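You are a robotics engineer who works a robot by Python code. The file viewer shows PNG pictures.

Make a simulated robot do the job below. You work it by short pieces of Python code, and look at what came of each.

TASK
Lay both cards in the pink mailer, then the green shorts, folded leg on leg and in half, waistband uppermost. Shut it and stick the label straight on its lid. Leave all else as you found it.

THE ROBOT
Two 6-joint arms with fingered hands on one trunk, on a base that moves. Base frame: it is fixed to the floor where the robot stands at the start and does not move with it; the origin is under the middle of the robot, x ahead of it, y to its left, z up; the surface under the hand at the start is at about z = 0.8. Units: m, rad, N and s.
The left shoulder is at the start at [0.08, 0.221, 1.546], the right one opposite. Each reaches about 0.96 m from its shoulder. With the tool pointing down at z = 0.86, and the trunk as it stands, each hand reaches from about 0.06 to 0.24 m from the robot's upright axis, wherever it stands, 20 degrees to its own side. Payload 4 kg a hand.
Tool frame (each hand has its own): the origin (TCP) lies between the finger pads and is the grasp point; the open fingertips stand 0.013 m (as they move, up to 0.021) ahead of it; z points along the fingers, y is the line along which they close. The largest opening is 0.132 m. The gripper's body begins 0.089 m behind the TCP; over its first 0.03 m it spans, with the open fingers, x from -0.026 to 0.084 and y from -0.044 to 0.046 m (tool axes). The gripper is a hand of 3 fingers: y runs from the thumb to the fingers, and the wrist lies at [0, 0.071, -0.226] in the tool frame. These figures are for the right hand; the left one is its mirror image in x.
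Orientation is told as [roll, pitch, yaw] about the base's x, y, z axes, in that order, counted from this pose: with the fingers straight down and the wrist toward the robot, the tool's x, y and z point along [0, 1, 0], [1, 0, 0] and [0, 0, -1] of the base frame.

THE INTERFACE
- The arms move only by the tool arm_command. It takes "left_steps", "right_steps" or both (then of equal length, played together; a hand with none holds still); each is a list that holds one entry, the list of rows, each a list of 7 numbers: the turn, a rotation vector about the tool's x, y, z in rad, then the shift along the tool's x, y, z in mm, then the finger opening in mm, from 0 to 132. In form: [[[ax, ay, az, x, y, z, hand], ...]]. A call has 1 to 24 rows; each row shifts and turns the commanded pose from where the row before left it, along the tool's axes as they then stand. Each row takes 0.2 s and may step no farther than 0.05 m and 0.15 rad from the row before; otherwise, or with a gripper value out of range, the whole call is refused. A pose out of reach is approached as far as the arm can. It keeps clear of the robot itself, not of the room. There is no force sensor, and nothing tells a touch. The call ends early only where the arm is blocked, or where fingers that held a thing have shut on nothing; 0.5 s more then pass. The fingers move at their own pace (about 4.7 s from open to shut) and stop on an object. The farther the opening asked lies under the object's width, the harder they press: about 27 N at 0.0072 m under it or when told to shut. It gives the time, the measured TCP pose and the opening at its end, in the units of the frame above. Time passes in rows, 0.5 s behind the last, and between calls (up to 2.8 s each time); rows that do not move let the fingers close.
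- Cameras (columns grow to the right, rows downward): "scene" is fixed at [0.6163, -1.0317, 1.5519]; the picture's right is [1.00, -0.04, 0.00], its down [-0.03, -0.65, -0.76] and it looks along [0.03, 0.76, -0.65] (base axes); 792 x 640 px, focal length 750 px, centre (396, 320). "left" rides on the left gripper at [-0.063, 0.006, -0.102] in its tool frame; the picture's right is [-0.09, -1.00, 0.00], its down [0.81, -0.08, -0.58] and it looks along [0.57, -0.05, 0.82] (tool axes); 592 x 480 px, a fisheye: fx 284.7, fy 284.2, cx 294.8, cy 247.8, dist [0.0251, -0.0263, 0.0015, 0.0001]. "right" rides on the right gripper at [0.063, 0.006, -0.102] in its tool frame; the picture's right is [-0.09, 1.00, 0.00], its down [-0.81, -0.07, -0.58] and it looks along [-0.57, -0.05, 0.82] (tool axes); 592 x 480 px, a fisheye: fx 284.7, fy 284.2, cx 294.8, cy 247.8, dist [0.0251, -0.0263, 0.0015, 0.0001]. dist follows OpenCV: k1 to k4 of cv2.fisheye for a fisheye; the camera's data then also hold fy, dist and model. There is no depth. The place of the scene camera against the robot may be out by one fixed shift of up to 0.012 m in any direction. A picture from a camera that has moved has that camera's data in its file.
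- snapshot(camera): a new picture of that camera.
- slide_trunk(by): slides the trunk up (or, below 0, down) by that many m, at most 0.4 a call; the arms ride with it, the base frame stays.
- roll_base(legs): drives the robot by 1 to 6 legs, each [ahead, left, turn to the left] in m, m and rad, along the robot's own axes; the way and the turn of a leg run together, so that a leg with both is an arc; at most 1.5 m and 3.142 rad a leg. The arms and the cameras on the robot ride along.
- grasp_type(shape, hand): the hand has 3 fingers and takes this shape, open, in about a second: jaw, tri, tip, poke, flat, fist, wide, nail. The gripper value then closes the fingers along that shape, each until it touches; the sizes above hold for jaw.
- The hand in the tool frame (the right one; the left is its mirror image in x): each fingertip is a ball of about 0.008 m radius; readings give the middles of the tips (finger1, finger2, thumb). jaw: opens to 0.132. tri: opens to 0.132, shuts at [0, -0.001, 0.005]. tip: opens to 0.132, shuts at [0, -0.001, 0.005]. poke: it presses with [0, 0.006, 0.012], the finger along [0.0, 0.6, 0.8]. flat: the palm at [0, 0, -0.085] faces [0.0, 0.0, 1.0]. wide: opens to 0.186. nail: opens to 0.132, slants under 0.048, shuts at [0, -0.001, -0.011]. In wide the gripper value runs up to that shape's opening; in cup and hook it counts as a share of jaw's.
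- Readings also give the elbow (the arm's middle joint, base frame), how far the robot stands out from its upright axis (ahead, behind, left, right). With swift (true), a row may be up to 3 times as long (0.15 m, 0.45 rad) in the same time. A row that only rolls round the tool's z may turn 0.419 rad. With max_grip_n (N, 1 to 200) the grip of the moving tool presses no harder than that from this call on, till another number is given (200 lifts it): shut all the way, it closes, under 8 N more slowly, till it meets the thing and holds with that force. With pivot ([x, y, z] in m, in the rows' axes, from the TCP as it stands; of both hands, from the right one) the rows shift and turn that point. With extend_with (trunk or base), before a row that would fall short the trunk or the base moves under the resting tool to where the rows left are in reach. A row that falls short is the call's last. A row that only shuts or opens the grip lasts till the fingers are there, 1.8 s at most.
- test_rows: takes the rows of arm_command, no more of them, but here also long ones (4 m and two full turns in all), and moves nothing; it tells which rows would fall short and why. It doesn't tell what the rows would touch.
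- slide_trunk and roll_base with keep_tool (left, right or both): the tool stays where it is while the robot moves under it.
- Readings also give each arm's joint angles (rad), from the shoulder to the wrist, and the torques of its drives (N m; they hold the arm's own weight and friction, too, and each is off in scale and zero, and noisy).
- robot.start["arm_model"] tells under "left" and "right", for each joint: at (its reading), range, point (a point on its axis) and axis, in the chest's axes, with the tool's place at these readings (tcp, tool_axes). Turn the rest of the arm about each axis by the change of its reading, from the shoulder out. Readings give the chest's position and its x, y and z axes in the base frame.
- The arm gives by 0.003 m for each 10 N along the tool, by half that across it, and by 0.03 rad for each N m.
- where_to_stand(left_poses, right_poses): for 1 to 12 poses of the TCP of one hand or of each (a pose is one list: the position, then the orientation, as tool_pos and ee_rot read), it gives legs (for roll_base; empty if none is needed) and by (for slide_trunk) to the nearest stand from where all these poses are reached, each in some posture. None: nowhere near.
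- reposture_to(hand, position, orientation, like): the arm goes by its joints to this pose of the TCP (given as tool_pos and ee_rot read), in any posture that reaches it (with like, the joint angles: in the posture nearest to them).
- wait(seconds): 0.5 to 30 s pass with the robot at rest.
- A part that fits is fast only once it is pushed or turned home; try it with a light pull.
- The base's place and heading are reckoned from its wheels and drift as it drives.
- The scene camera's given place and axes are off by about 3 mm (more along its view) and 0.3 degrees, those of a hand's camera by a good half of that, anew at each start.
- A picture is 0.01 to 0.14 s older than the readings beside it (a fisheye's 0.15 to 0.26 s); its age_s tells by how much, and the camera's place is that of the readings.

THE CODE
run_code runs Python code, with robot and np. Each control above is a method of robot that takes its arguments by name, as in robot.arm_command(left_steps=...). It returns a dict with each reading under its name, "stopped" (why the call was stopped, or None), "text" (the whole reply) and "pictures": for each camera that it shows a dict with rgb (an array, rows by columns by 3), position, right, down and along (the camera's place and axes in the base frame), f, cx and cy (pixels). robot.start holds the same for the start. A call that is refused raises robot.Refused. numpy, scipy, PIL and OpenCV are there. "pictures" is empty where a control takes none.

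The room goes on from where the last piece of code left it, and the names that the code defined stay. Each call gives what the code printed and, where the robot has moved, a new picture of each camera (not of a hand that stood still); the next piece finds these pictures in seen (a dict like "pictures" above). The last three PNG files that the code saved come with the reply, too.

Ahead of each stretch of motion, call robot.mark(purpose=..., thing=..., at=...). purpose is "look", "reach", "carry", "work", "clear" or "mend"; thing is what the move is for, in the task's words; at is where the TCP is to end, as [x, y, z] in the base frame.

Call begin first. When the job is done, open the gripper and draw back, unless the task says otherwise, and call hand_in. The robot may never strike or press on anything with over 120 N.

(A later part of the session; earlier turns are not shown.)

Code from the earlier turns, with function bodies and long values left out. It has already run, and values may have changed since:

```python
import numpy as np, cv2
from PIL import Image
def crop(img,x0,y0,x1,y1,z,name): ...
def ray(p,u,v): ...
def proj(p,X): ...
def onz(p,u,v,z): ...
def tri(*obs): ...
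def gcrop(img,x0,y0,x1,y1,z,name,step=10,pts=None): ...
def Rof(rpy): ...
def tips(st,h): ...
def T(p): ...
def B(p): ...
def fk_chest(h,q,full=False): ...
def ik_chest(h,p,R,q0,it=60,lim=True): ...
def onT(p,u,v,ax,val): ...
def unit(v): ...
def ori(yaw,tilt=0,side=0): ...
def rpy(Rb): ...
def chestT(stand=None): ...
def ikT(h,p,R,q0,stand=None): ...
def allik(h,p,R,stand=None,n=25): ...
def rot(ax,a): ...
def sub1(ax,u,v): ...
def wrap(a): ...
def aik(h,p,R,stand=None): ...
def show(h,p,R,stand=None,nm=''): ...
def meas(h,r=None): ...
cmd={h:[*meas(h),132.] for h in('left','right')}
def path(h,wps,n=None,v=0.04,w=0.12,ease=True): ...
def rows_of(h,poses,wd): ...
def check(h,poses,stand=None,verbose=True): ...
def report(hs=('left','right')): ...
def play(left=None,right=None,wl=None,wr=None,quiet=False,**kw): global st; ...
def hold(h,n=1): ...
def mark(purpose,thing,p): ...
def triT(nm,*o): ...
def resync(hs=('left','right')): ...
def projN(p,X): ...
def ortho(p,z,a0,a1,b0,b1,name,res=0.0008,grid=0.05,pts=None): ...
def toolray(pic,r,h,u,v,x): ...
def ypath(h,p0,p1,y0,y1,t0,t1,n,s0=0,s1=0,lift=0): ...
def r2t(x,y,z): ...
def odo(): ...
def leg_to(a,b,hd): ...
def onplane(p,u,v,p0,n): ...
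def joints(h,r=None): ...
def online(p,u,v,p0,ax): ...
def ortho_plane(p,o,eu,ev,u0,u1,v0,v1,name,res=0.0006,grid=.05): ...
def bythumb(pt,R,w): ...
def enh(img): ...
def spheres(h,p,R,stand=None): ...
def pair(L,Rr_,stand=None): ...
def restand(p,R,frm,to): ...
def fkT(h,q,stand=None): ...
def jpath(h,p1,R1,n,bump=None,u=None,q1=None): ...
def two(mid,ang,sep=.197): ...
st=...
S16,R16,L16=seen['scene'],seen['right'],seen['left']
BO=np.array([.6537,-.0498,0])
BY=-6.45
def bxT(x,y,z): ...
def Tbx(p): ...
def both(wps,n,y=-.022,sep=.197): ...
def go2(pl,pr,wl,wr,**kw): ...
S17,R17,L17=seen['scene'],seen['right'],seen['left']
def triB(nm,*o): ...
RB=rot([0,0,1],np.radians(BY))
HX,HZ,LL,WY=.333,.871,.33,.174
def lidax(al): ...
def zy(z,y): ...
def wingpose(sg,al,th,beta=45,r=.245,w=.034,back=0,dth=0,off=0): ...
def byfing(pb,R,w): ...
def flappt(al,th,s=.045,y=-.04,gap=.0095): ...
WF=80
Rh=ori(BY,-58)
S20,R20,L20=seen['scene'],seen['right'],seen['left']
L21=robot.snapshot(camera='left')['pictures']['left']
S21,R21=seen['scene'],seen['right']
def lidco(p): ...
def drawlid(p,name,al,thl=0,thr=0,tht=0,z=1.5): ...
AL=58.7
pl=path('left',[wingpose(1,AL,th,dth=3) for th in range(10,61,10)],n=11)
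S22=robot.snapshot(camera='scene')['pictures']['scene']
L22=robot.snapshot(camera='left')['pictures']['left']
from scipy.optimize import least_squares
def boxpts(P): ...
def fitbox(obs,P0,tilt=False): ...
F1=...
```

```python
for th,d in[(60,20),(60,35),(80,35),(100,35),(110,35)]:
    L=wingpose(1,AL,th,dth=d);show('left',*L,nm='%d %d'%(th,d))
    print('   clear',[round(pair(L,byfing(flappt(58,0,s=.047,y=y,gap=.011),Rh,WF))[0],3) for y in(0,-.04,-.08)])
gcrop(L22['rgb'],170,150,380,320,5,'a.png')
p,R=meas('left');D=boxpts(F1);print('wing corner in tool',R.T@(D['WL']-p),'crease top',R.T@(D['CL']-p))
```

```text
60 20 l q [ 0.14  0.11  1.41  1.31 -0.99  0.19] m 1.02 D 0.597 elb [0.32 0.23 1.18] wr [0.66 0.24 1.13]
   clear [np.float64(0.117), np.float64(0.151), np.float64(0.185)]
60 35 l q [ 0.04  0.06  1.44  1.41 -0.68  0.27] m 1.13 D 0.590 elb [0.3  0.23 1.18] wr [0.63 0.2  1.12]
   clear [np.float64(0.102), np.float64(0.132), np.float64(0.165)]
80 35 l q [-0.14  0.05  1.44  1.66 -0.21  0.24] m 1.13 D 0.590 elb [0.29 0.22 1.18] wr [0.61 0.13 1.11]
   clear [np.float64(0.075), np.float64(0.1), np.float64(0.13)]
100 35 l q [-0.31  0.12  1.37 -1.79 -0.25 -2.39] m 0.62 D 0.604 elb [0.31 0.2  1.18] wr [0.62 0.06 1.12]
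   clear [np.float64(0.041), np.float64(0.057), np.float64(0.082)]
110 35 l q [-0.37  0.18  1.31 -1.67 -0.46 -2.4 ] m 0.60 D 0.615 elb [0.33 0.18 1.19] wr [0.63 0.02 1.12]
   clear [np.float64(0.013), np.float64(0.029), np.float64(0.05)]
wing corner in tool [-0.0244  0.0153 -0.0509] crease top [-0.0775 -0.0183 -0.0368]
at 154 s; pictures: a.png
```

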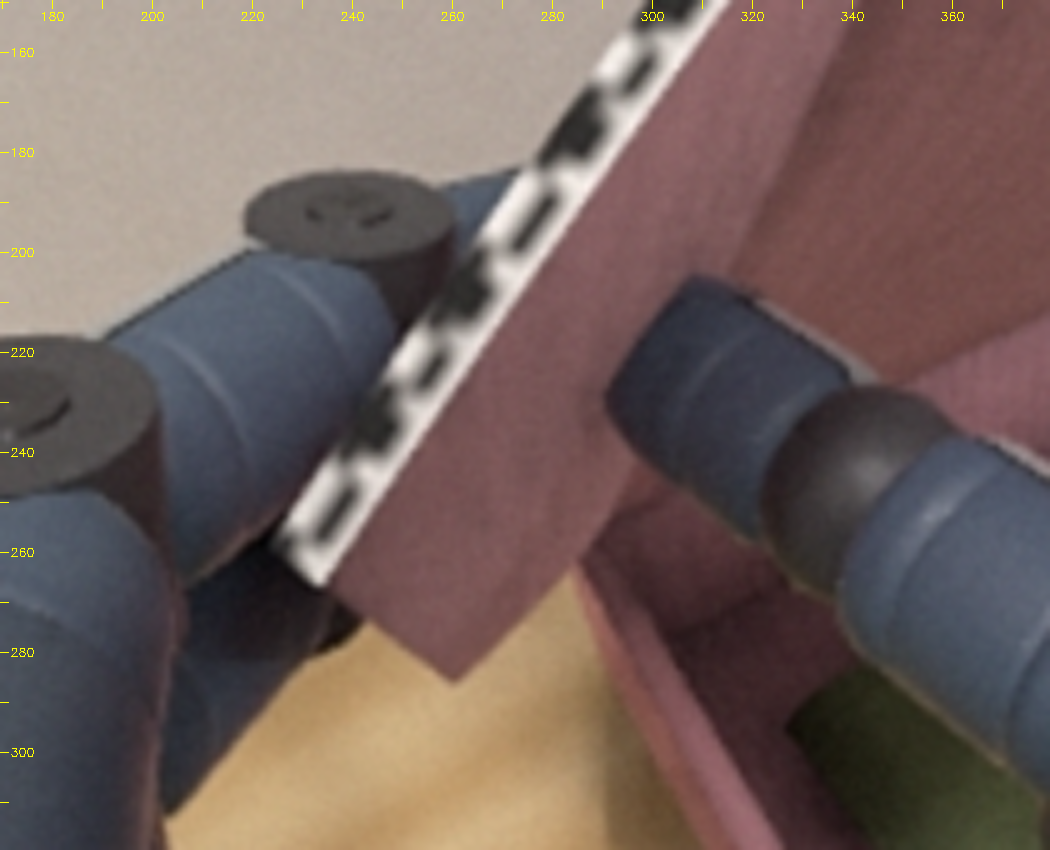

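```python
report()
R22=robot.snapshot(camera='right')['pictures']['right']
BO0,BY0=BO.copy(),BY
def setbox(dx,dy,dyaw):
    global BO,BY,RB
    BO=bxT(dx,dy,0);BY=BY+dyaw;RB=rot([0,0,1],np.radians(BY))
setbox(-.005,-.0135,1.6);AL=57.8
drawlid(R22,'a.png',AL,28,z=2);drawlid(S22,'b.png',AL,28);drawlid(L22,'c.png',AL,28,z=1.5)
def tuckpose(al,th,tt,s=.032,y=-.02,back=0):
    er,en=lidax(al);t=np.radians(th);c=np.array([HX,y,HZ])+er*LL+(er*np.cos(t)+en*np.sin(t))*s
    t=np.radians(tt);d=er*np.cos(t)+en*np.sin(t);m=en*np.cos(t)-er*np.sin(t)
    return bxT(*(c+d*(.005+back))),RB@zy(-d,-m)
for th,tt in[(0,27),(0,38),(15,56),(30,71),(45,84),(60,90),(90,93),(125,97)]:
    P=tuckpose(AL,th,tt);show('right',*P,nm='%d %d'%(th,tt));print('   clear %.3f'%pair(cmd['left'][:2],P)[0])
```

```text
left p [0.8496 0.1231 1.0683] err [-0.7  1.3  1.9] roterr [ 0.003 -0.007  0.004] w 0.0 q [ 0.22  0.2   1.36  1.19 -1.3   0.08] tq [-1.35, 11.97, 1.12, 7.18, 0.65, -0.13, 0.29]
right p [ 0.7655 -0.06    1.1588] err [-0.6  0.3 -0.6] roterr [-0.    -0.    -0.001] w 0.0801 q [-0.49  0.29  1.8  -0.15 -1.81  0.42] tq [-0.68, 16.26, 0.81, 5.89, -0.09, 0.38, 0.02]
t 153.9 stopped None chest [0.133 0.023 1.551]
0 27 r q [-0.4   0.31  1.83 -0.12 -1.82  0.31] m 0.19 D 0.499 elb [ 0.33 -0.16  1.21] wr [ 0.62 -0.08  1.36]
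   clear 0.154
0 38 r q [-0.42  0.2   1.87 -0.19 -1.58  0.34] m 0.43 D 0.488 elb [ 0.29 -0.17  1.19] wr [ 0.59 -0.08  1.32]
   clear 0.151
15 56 r q [-0.46  0.05  1.84 -0.35 -1.12  0.45] m 0.72 D 0.495 elb [ 0.23 -0.19  1.18] wr [ 0.55 -0.07  1.25]
   clear 0.148
30 71 r q [-0.48 -0.01  1.71 -0.61 -0.73  0.69] m 0.85 D 0.528 elb [ 0.21 -0.19  1.18] wr [ 0.53 -0.07  1.18]
   clear 0.141
45 84 r q [-0.48 -0.    1.52 -1.14 -0.48  1.21] m 1.05 D 0.573 elb [ 0.22 -0.19  1.18] wr [ 0.53 -0.07  1.12]
   clear 0.136
60 90 r q [-0.48  0.03  1.38 -1.59 -0.43  1.65] m 1.18 D 0.601 elb [ 0.23 -0.19  1.18] wr [ 0.54 -0.07  1.09]
   clear 0.130
90 93 r q [-0.47  0.08  1.24 -1.91 -0.46  1.98] m 0.96 D 0.628 elb [ 0.24 -0.18  1.18] wr [ 0.55 -0.07  1.06]
   clear 0.124
125 97 r q [-0.45  0.17  1.03 -2.24 -0.53  2.32] m 0.62 D 0.661 elb [ 0.28 -0.17  1.19] wr [ 0.57 -0.08  1.03]
   clear 0.116
at 154 s; pictures: a.png, b.png, c.png
```

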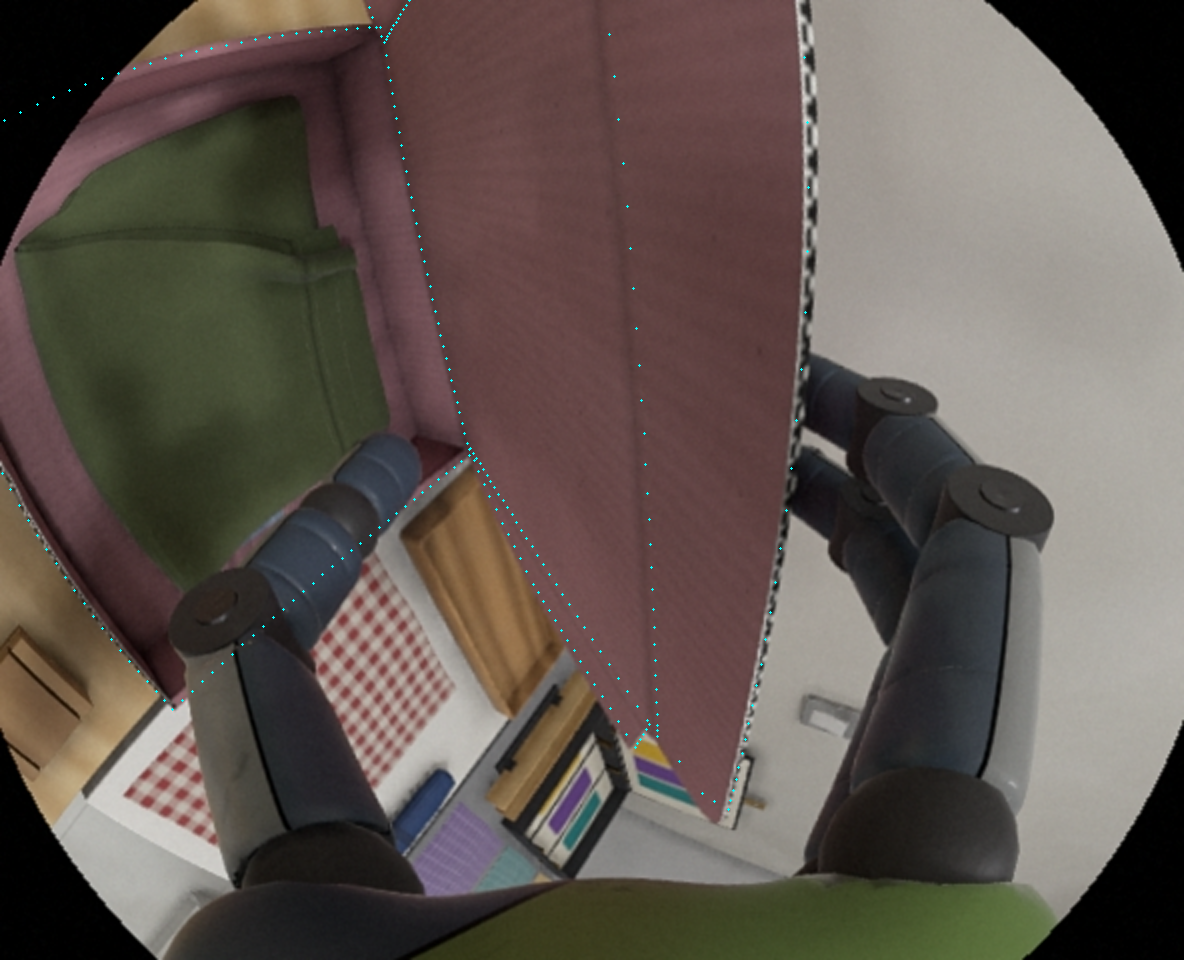

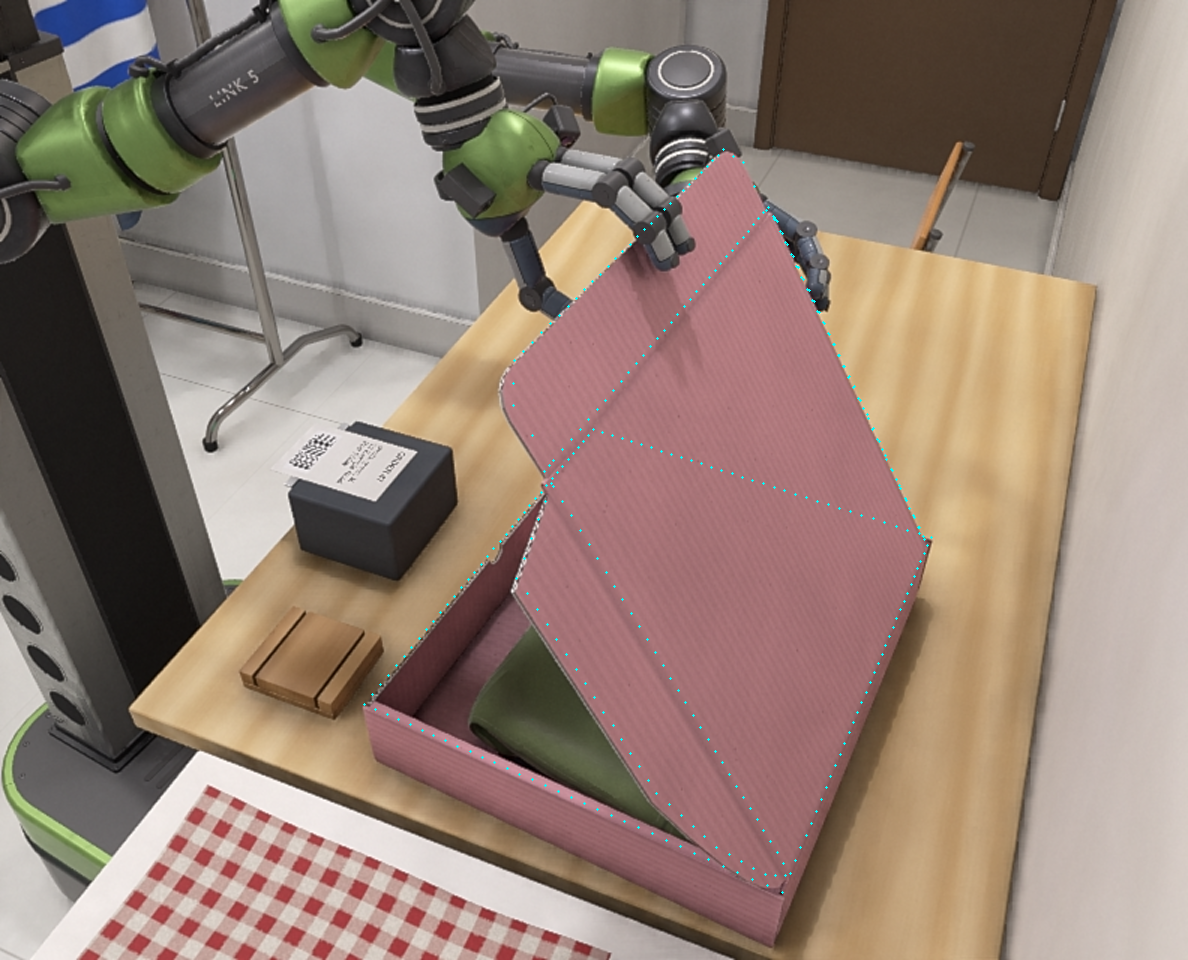

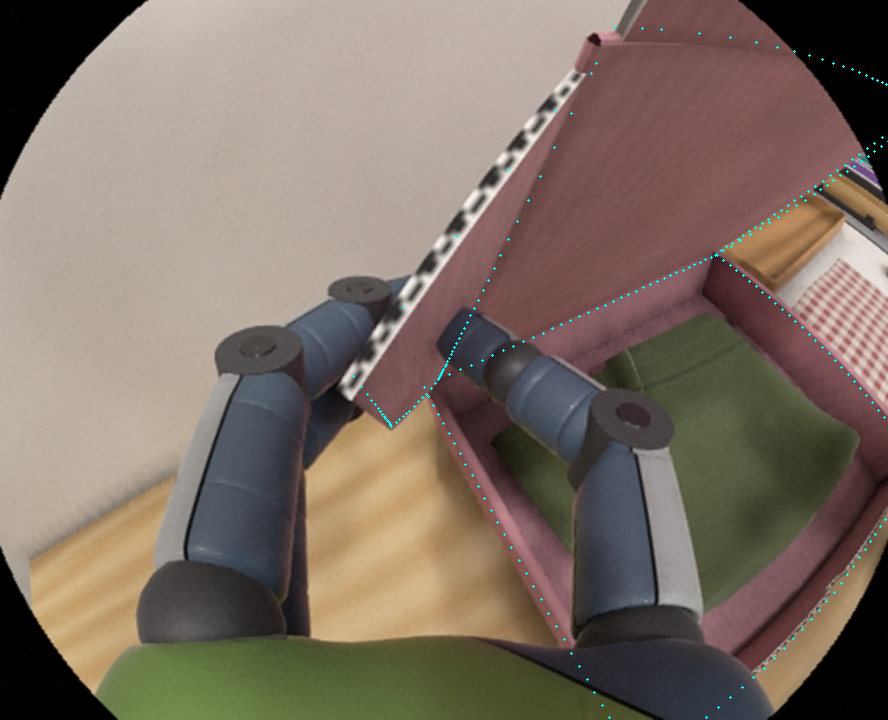

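```python
LL=.3285;resync(('right',));YT=0.0
P=tuckpose(AL,0,26,y=YT)
pr=path('right',[P],n=11,ease=False)
mark('reach','pink mailer tuck flap',P[0])
play(right=pr,wr=list(np.linspace(74,14,11)),max_grip_n=15)
play(right=hold('right',1),wr=0,max_grip_n=15)
pr=path('right',[tuckpose(AL,th,tt,y=YT) for th,tt in[(3,40),(15,56),(30,71),(45,83)]],n=12)
check('right',pr);mark('work','pink mailer tuck flap',tuckpose(AL,120,92,y=YT)[0])
play(right=pr,wr=0)
def snap(c): return robot.snapshot(camera=c)['pictures'][c]
S23,R23=snap('scene'),snap('right');drawlid(R23,'a.png',AL,28,0,45,z=2);drawlid(S23,'b.png',AL,28,0,45)
```

```text
right p [ 0.7835 -0.0739  1.1794] err [0.2 0.3 0.7] roterr [0.002 0.    0.005] w 0.0143 q [-0.44  0.33  1.8  -0.12 -1.84  0.35] tq [-0.86, 17.3, 0.46, 6.0, -0.12, 0.47, 0.05]
t 156.9 stopped None chest [0.133 0.023 1.551]
right p [ 0.784  -0.074   1.1787] err [0.7 0.2 0. ] roterr [0.004 0.002 0.004] w 0.0008 q [-0.44  0.33  1.8  -0.12 -1.84  0.35] tq [-1.3, 18.22, 0.81, 7.28, -0.15, 0.46, 0.07]
t 158.7 stopped None chest [0.134 0.023 1.551]
right n 12 min margin 0.22 maxD 0.577 min elbow z 1.18 max dq 0.18 j6 range -1.79 -0.53 end [-0.53  0.02  1.5  -1.13 -0.53  1.21]
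right p [ 0.7687 -0.0738  1.1548] err [-0.3 -0.9  0.9] roterr [ 0.012 -0.003  0.002] w 0.0021 q [-0.53  0.01  1.52 -1.1  -0.54  1.18] tq [-2.12, 12.48, 0.92, 6.19, -0.55, 0.91, -0.13]
t 161.7 stopped None chest [0.132 0.022 1.551]
at 162 s; pictures: scene, right, a.png, b.png
```

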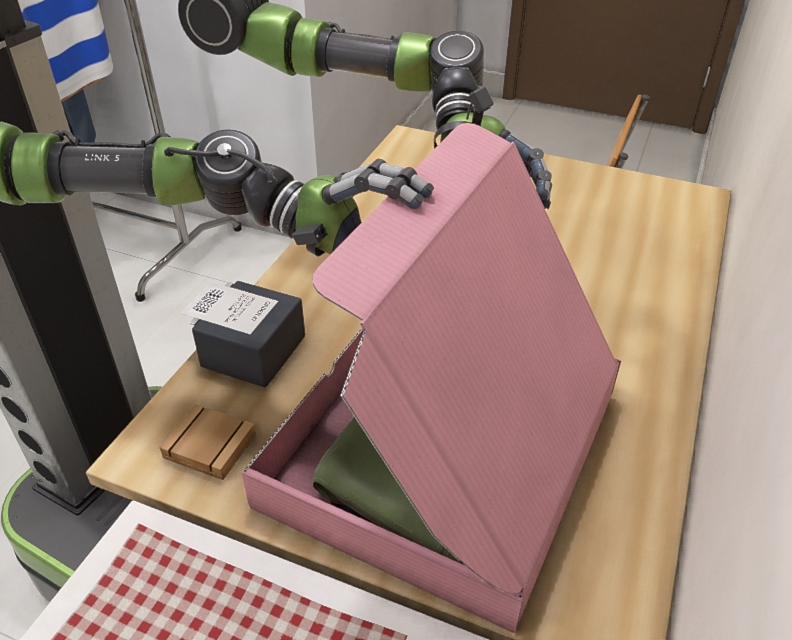

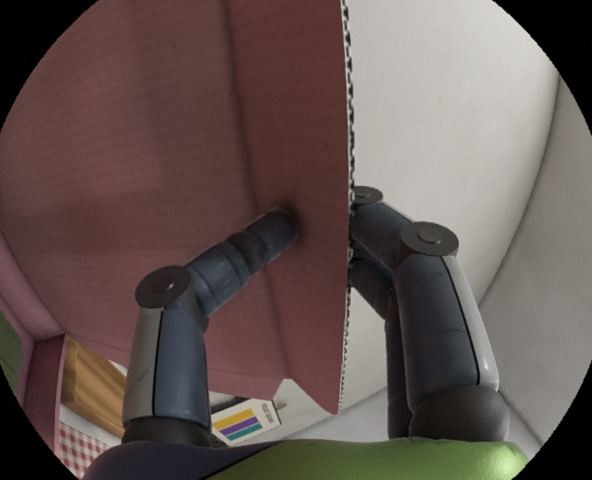

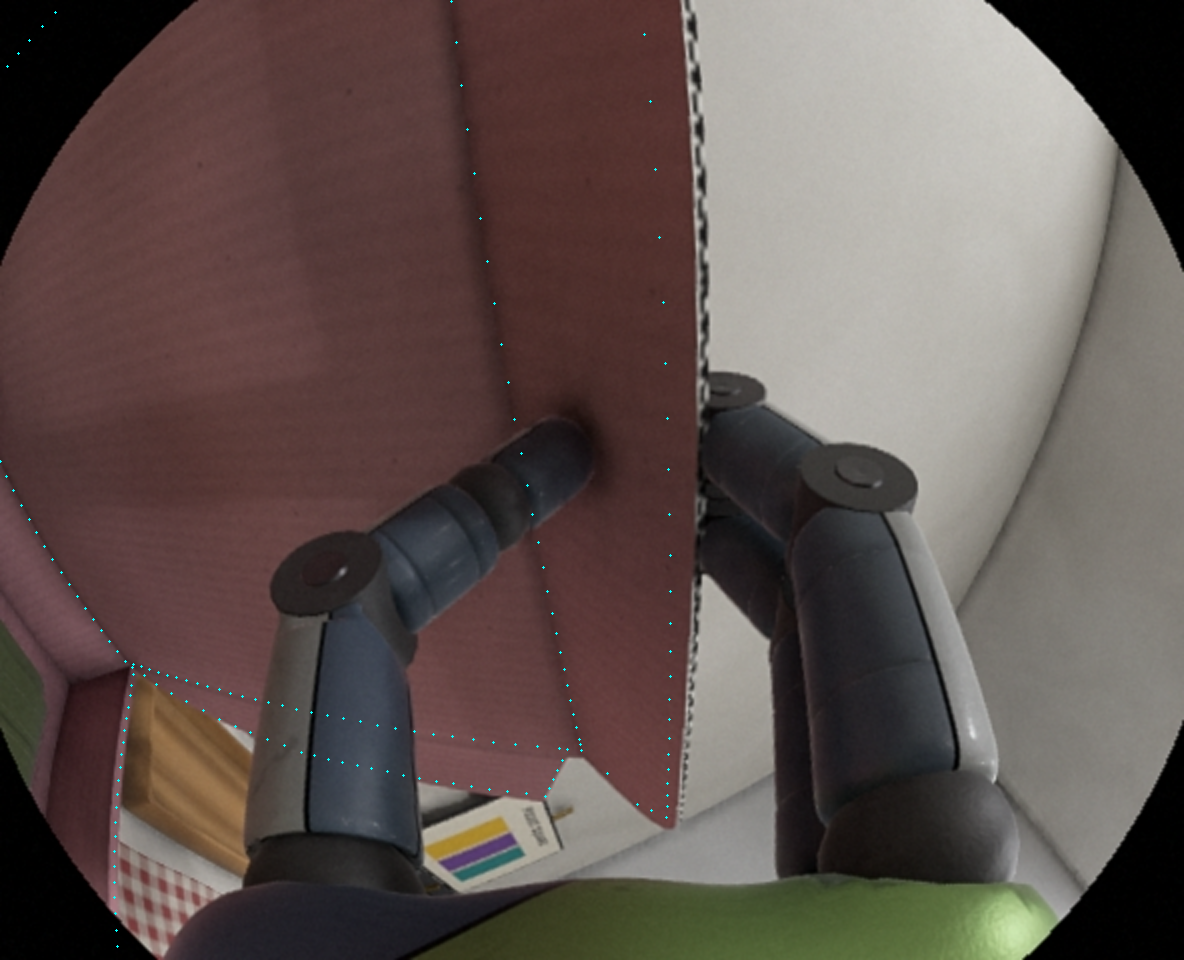

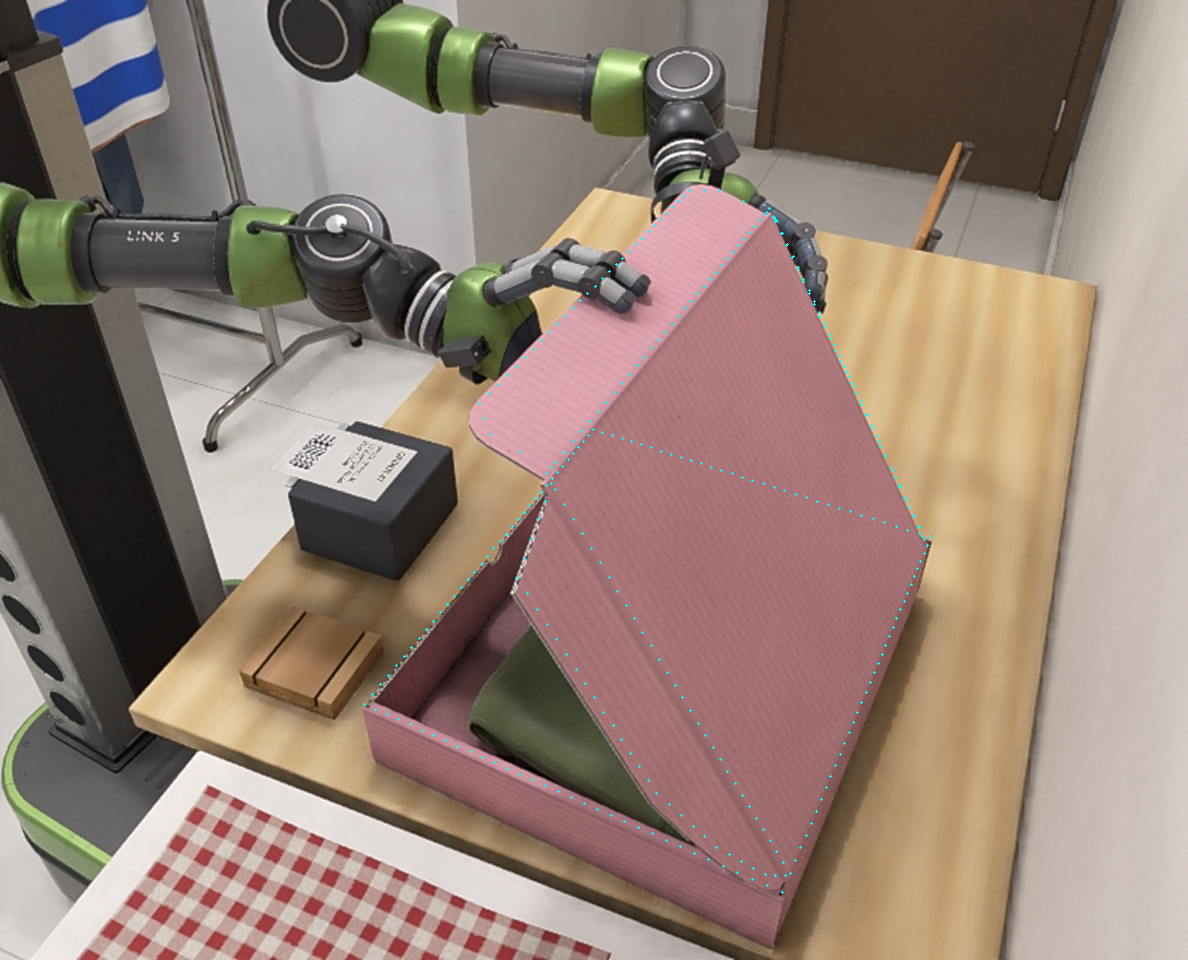

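```python
pr=path('right',[tuckpose(AL,th,tt,y=YT) for th,tt in[(60,88),(75,90),(90,91),(105,92)]],n=10,v=.01)
check('right',pr);play(right=pr,wr=0)
S24,R24=snap('scene'),snap('right');drawlid(R24,'a.png',AL,28,0,105,z=2);drawlid(S24,'b.png',AL,28,0,105)
```

```text
right n 10 min margin 0.98 maxD 0.640 min elbow z 1.18 max dq 0.17 j6 range -0.52 -0.48 end [-0.51  0.12  1.17 -1.88 -0.49  1.97]
right p [ 0.7782 -0.0742  1.1278] err [-0.7 -0.4  5.1] roterr [-0.004  0.001  0.006] w 0.001 q [-0.51  0.1   1.21 -1.85 -0.49  1.94] tq [-3.05, 11.49, 0.33, 1.13, 0.07, 1.75, -0.46]
t 164.3 stopped None chest [0.132 0.022 1.551]
at 164 s; pictures: scene, right, a.png, b.png
```

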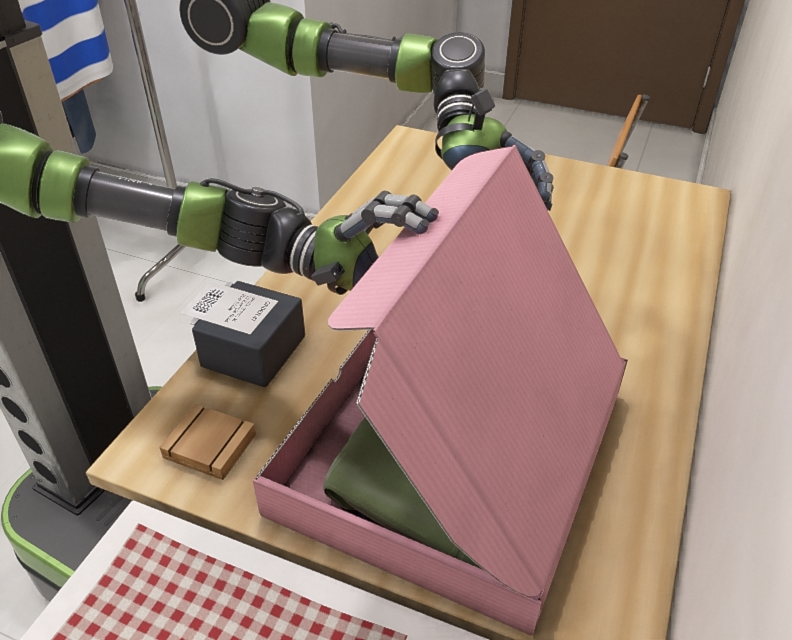

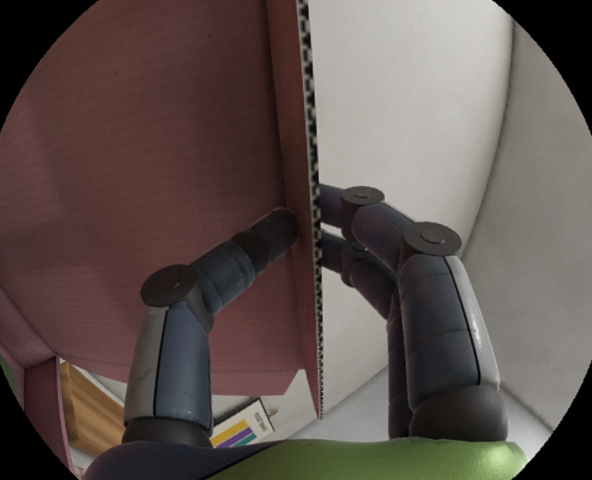

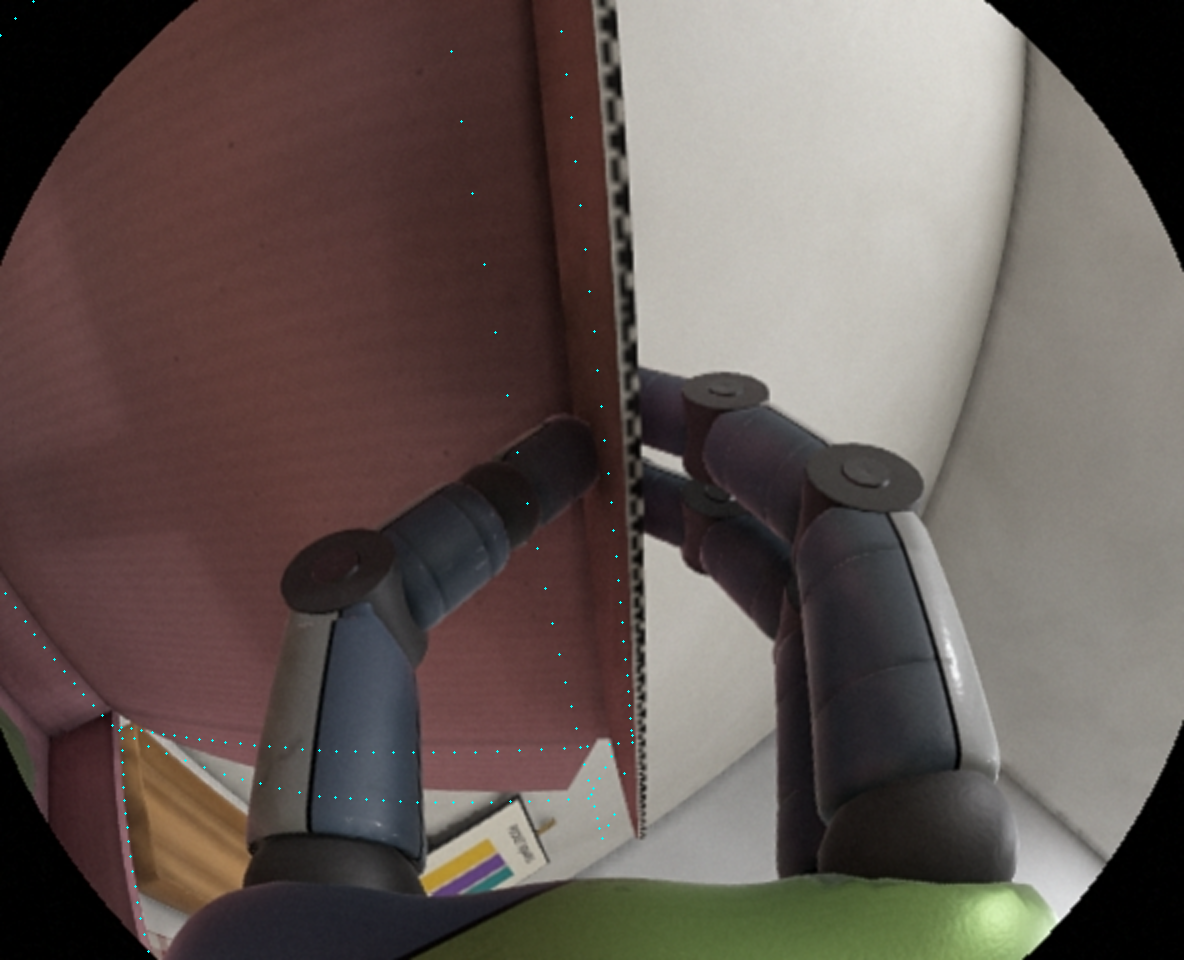

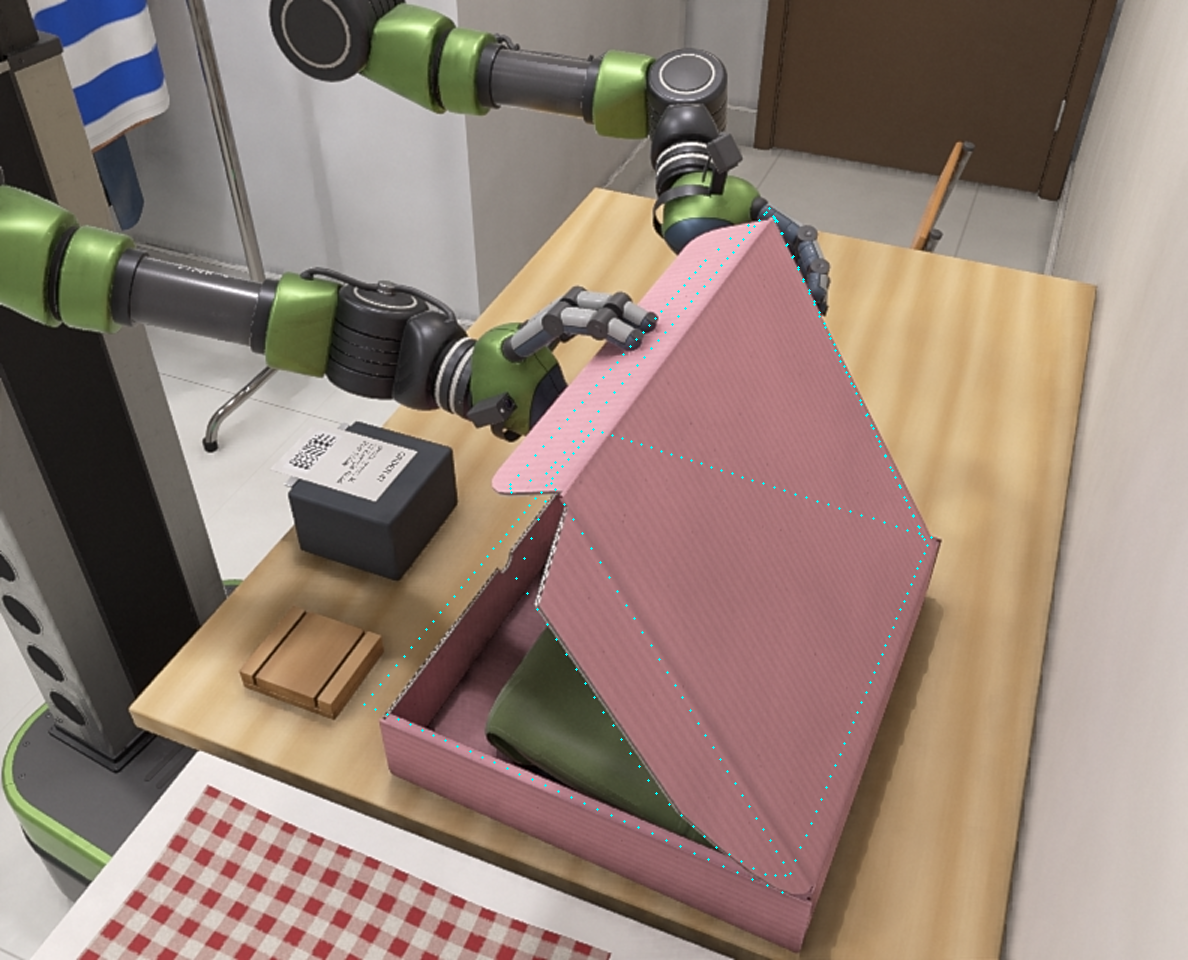

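```python
L24=snap('left');report()
gcrop(S24['rgb'],310,130,560,420,4,'a.png');Image.fromarray(L24['rgb']).resize((1184,960),Image.LANCZOS).save('b.png')
print(st['left_fingertips'],st['right_fingertips'])
```

```text
left p [0.8505 0.1224 1.0648] err [ 0.2  0.6 -1.6] roterr [ 0.004 -0.002  0.002] w 0.0 q [ 0.22  0.21  1.34  1.19 -1.3   0.08] tq [-2.65, 14.71, 1.12, 11.13, 1.99, -0.81, -0.52]
right p [ 0.7782 -0.0742  1.1278] err [-0.7 -0.4  5.1] roterr [-0.004  0.001  0.006] w 0.001 q [-0.51  0.1   1.21 -1.85 -0.49  1.94] tq [-3.05, 11.49, 0.33, 1.13, 0.07, 1.75, -0.46]
t 164.3 stopped None chest [0.132 0.022 1.551]
[[-0.012, 0.0046, 0.0051], [0.0125, 0.0118, 0.0055], [0.0001, -0.006, 0.0046]] [[0.0123, 0.0083, 0.0044], [-0.0122, 0.0078, 0.0057], [0.0006, -0.0068, 0.0029]]
at 164 s; pictures: a.png, b.png
```

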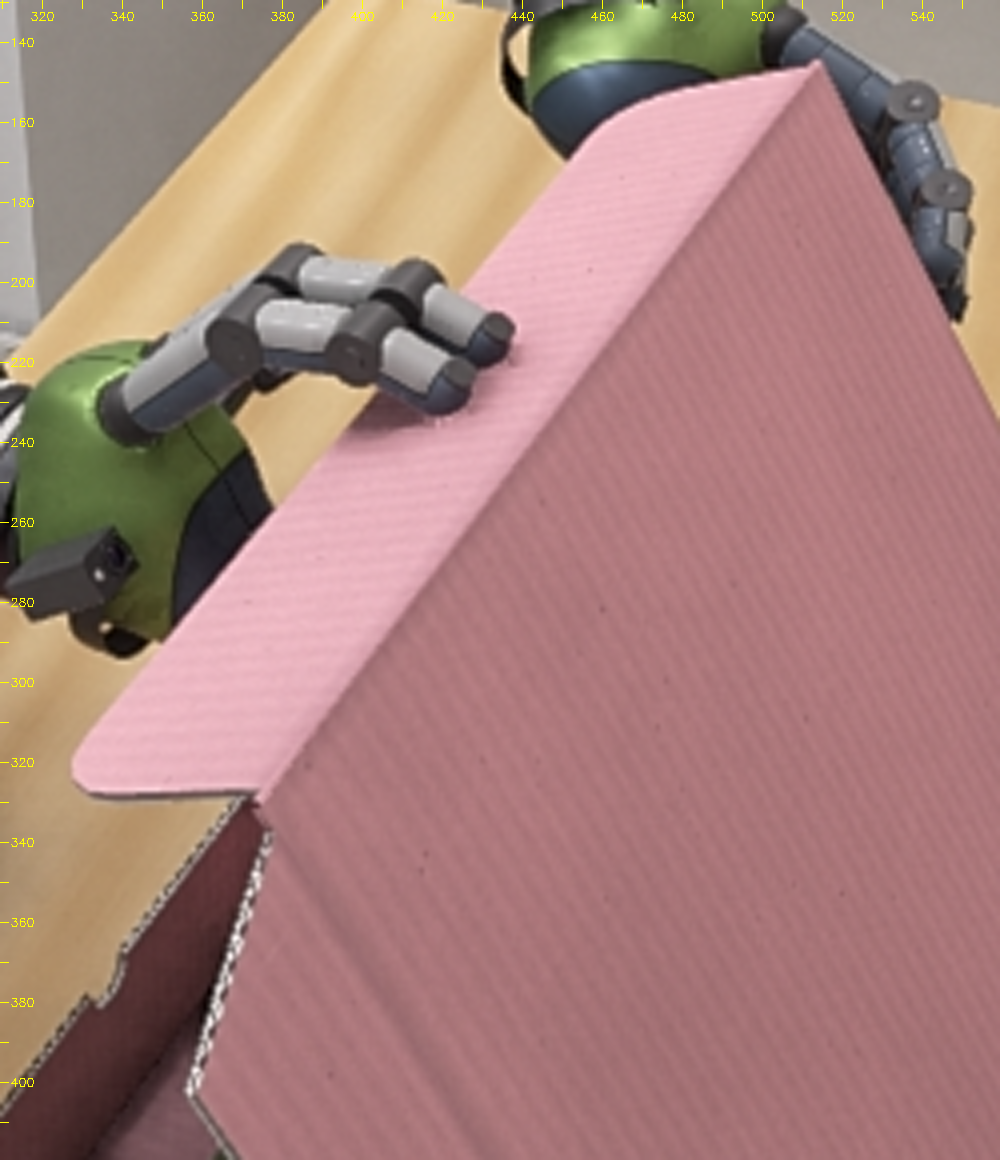

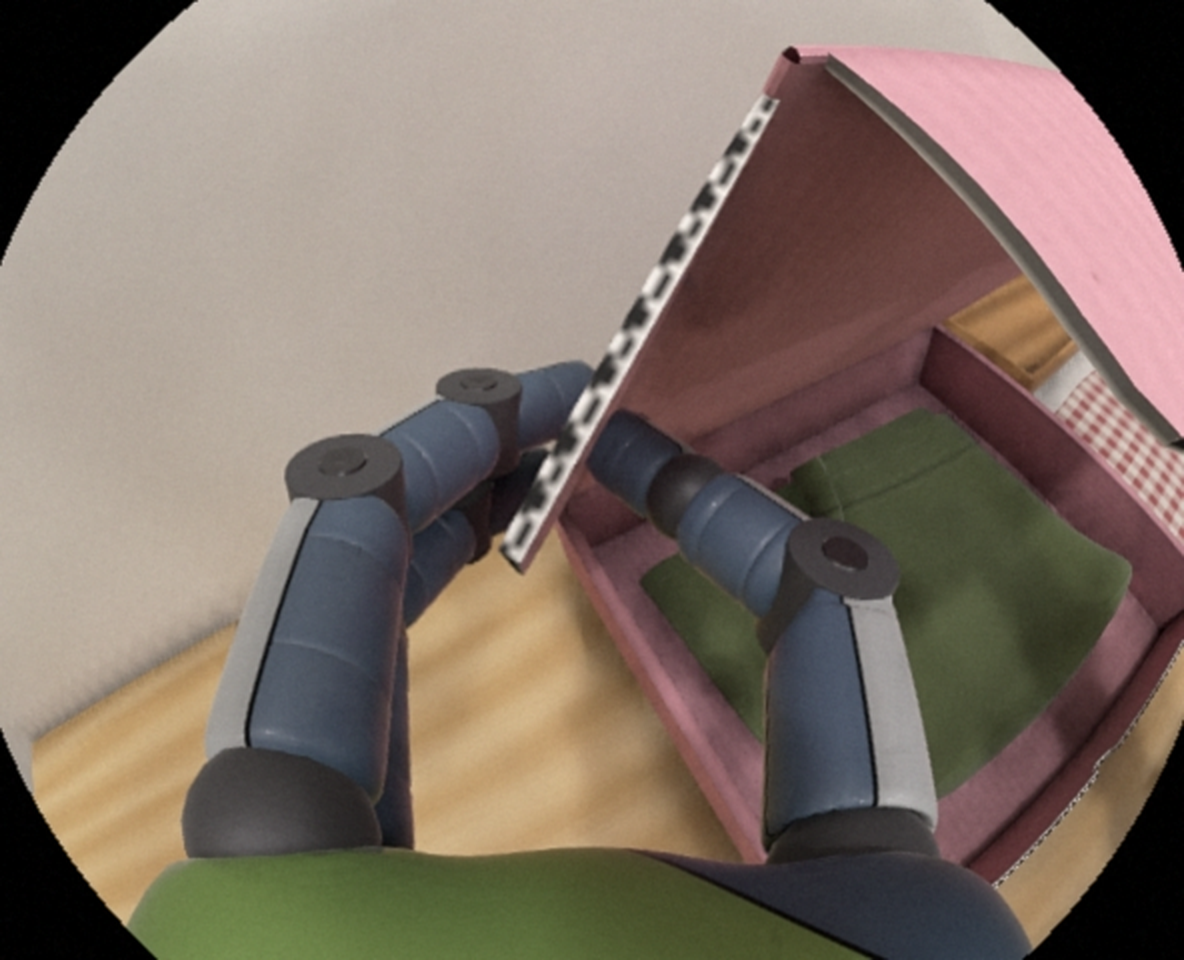

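```python
F2=fitbox([(S24,'FR',254,479.5),(S24,'BR',542,599),(S24,'BL',627,360),(S24,'WR',357,402),(S24,'CR',374,330),(S24,'CL',514.5,145.5),(S24,'FRb',260,516),(S24,'BRb',533.5,633),(L24,'CL',396,27),(L24,'WL',256,280),(L24,'HR',468,163),(L24,'BL',277,260),(R24,'CR',303,369),(R24,'WR',284,395),(R24,'TR',322,415),(S24,'TR',328,319),(S24,'TL',458,163)],[0,0,0,58,30,0,80],True)
setbox(F2[0],F2[1]+.002,F2[2]-.2);AL=F2[3]
for h in('left','right'):
    p,R=meas(h);c=Tbx(p+R@[0,0,.005])-[HX,0,HZ];er,en=lidax(AL);print(h,'contact r,n,y',c@er,c@en,c[1])
c=Tbx(meas('right')[0]+meas('right')[1]@[0,0,.005])-[HX,0,HZ];print('flap s,theta',np.hypot(c@er-LL,c@en),np.degrees(np.arctan2(c@en,c@er-LL)))
for al in(70,75,80):
    show('left',*wingpose(1,al,28,dth=22),nm='L %d'%al)
    for th,tt in[(80,110),(105,120),(128,125)]:
        P=tuckpose(al,th,tt,y=0);show('right',*P,nm='  %d %d'%(th,tt))
print(BO,BY)
```

```text
fit dx,dy,dyaw,al,thl,thr,tht [ 0.0132 -0.0076  1.8451 56.0052 30.5152  2.3274 80.2501 -0.2089] res mm [1.5 1.5 2.1 3.4 3.6 4.3 0.4 1.9 5.5 1.5 2.5 7.8 1.8 2.4 3.  7.3 0.7]
left contact r,n,y 0.2428484185852134 0.015956681185330918 0.2002216159712819
right contact r,n,y 0.33295163087963764 0.029367588778115676 0.001679120506048595
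flap s,theta 0.02970306866519096 81.38054466351787
L 70 l q [ 0.22  0.48  1.15  1.03 -1.55  0.25] m 0.46 D 0.643 elb [0.44 0.25 1.24] wr [0.78 0.29 1.22]
  80 110 r q [-0.42  0.3   1.01 -2.17 -0.44  2.22] m 0.69 D 0.664 elb [ 0.32 -0.16  1.2 ] wr [ 0.63 -0.07  1.08]
  105 120 r q [-0.41  0.54  0.45 -2.68 -0.82  2.75] m 0.19 D 0.716 elb [ 0.4  -0.14  1.25] wr [ 0.65 -0.07  1.03]
  128 125 r q [-0.39  0.65  0.21 -2.77 -1.02  2.85] m 0.09 D 0.749 elb [ 0.43 -0.14  1.28] wr [ 0.67 -0.07  1.  ]
L 75 l q [ 0.21  0.59  1.04  1.02 -1.58  0.32] m 0.43 D 0.661 elb [0.47 0.25 1.26] wr [0.82 0.29 1.24]
  80 110 r q [-0.41  0.32  1.07 -1.8  -0.35  1.84] m 1.04 D 0.656 elb [ 0.33 -0.16  1.21] wr [ 0.65 -0.07  1.11]
  105 120 r q [-0.4   0.5   0.63 -2.55 -0.62  2.61] m 0.31 D 0.705 elb [ 0.39 -0.15  1.24] wr [ 0.67 -0.07  1.06]
  128 125 r q [-0.38  0.69  0.21 -2.74 -0.9   2.82] m 0.13 D 0.738 elb [ 0.44 -0.14  1.29] wr [ 0.69 -0.07  1.03]
L 80 l q [ 0.21  0.71  0.87  1.01 -1.6   0.36] m 0.41 D 0.683 elb [0.51 0.26 1.29] wr [0.85 0.28 1.26]
  80 110 r q [-0.39  0.37  1.09 -1.35 -0.33  1.4 ] m 1.06 D 0.653 elb [ 0.35 -0.16  1.22] wr [ 0.67 -0.07  1.14]
  105 120 r q [-0.38  0.5   0.71 -2.38 -0.47  2.44] m 0.48 D 0.699 elb [ 0.39 -0.15  1.24] wr [ 0.68 -0.07  1.09]
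  128 125 r q [-0.38  0.73  0.21 -2.69 -0.77  2.78] m 0.17 D 0.730 elb [ 0.45 -0.14  1.3 ] wr [ 0.7  -0.07  1.06]
[ 0.6599 -0.0694  0.    ] -3.2048504536288167
at 164 s; pictures: none, as the robot has not moved
```

```python
seq=[(56.5,76,93),(61,68,97),(69,67,103),(78,72,110)]
pr=path('right',[tuckpose(a,th,tt,s=.030,y=.002) for a,th,tt in seq],n=13)
pl=path('left',[wingpose(1,a,th,dth=d,r=.243,w=.032) for (a,_,_),(th,d) in zip(seq,[(30,30),(26,26),(24,23),(24,20)])],n=13)
check('left',pl);check('right',pr)
play(left=hold('left',1),wl=22,quiet=True)
play(left=pl,right=pr,wl=22,wr=0,max_grip_n=20)
S25,R25,L25=snap('scene'),snap('right'),snap('left');drawlid(R25,'a.png',78,20,0,72,z=1.5);drawlid(S25,'b.png',78,20,0,72);drawlid(L25,'c.png',78,20,0,72,z=1.5)
```

```text
left n 13 min margin 0.36 maxD 0.691 min elbow z 1.19 max dq 0.09 j6 range -1.65 -1.26 end [ 0.21  0.75  0.79  0.98 -1.65  0.23]
right n 13 min margin 0.88 maxD 0.652 min elbow z 1.18 max dq 0.07 j6 range -0.49 -0.33 end [-0.4   0.36  1.09 -1.5  -0.33  1.54]
left p [0.9373 0.1208 1.109 ] err [-0.3 -0.4  0.1] roterr [-0.002 -0.009  0.005] w 0.0231 q [ 0.22  0.71  0.86  0.99 -1.66  0.24] tq [0.7, 22.19, 1.1, 9.17, 0.78, 0.09, -0.16]
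right p [ 0.8916 -0.0801  1.1925] err [ 1.3  0.2 -0.3] roterr [ 0.002 -0.001  0.003] w 0.0023 q [-0.41  0.34  1.13 -1.46 -0.34  1.5 ] tq [-0.98, 20.02, 0.71, 9.3, -0.45, 0.03, 0.03]
t 169.9 stopped None chest [0.136 0.022 1.551]
at 170 s; pictures: scene, right, left, a.png, b.png, c.png
```

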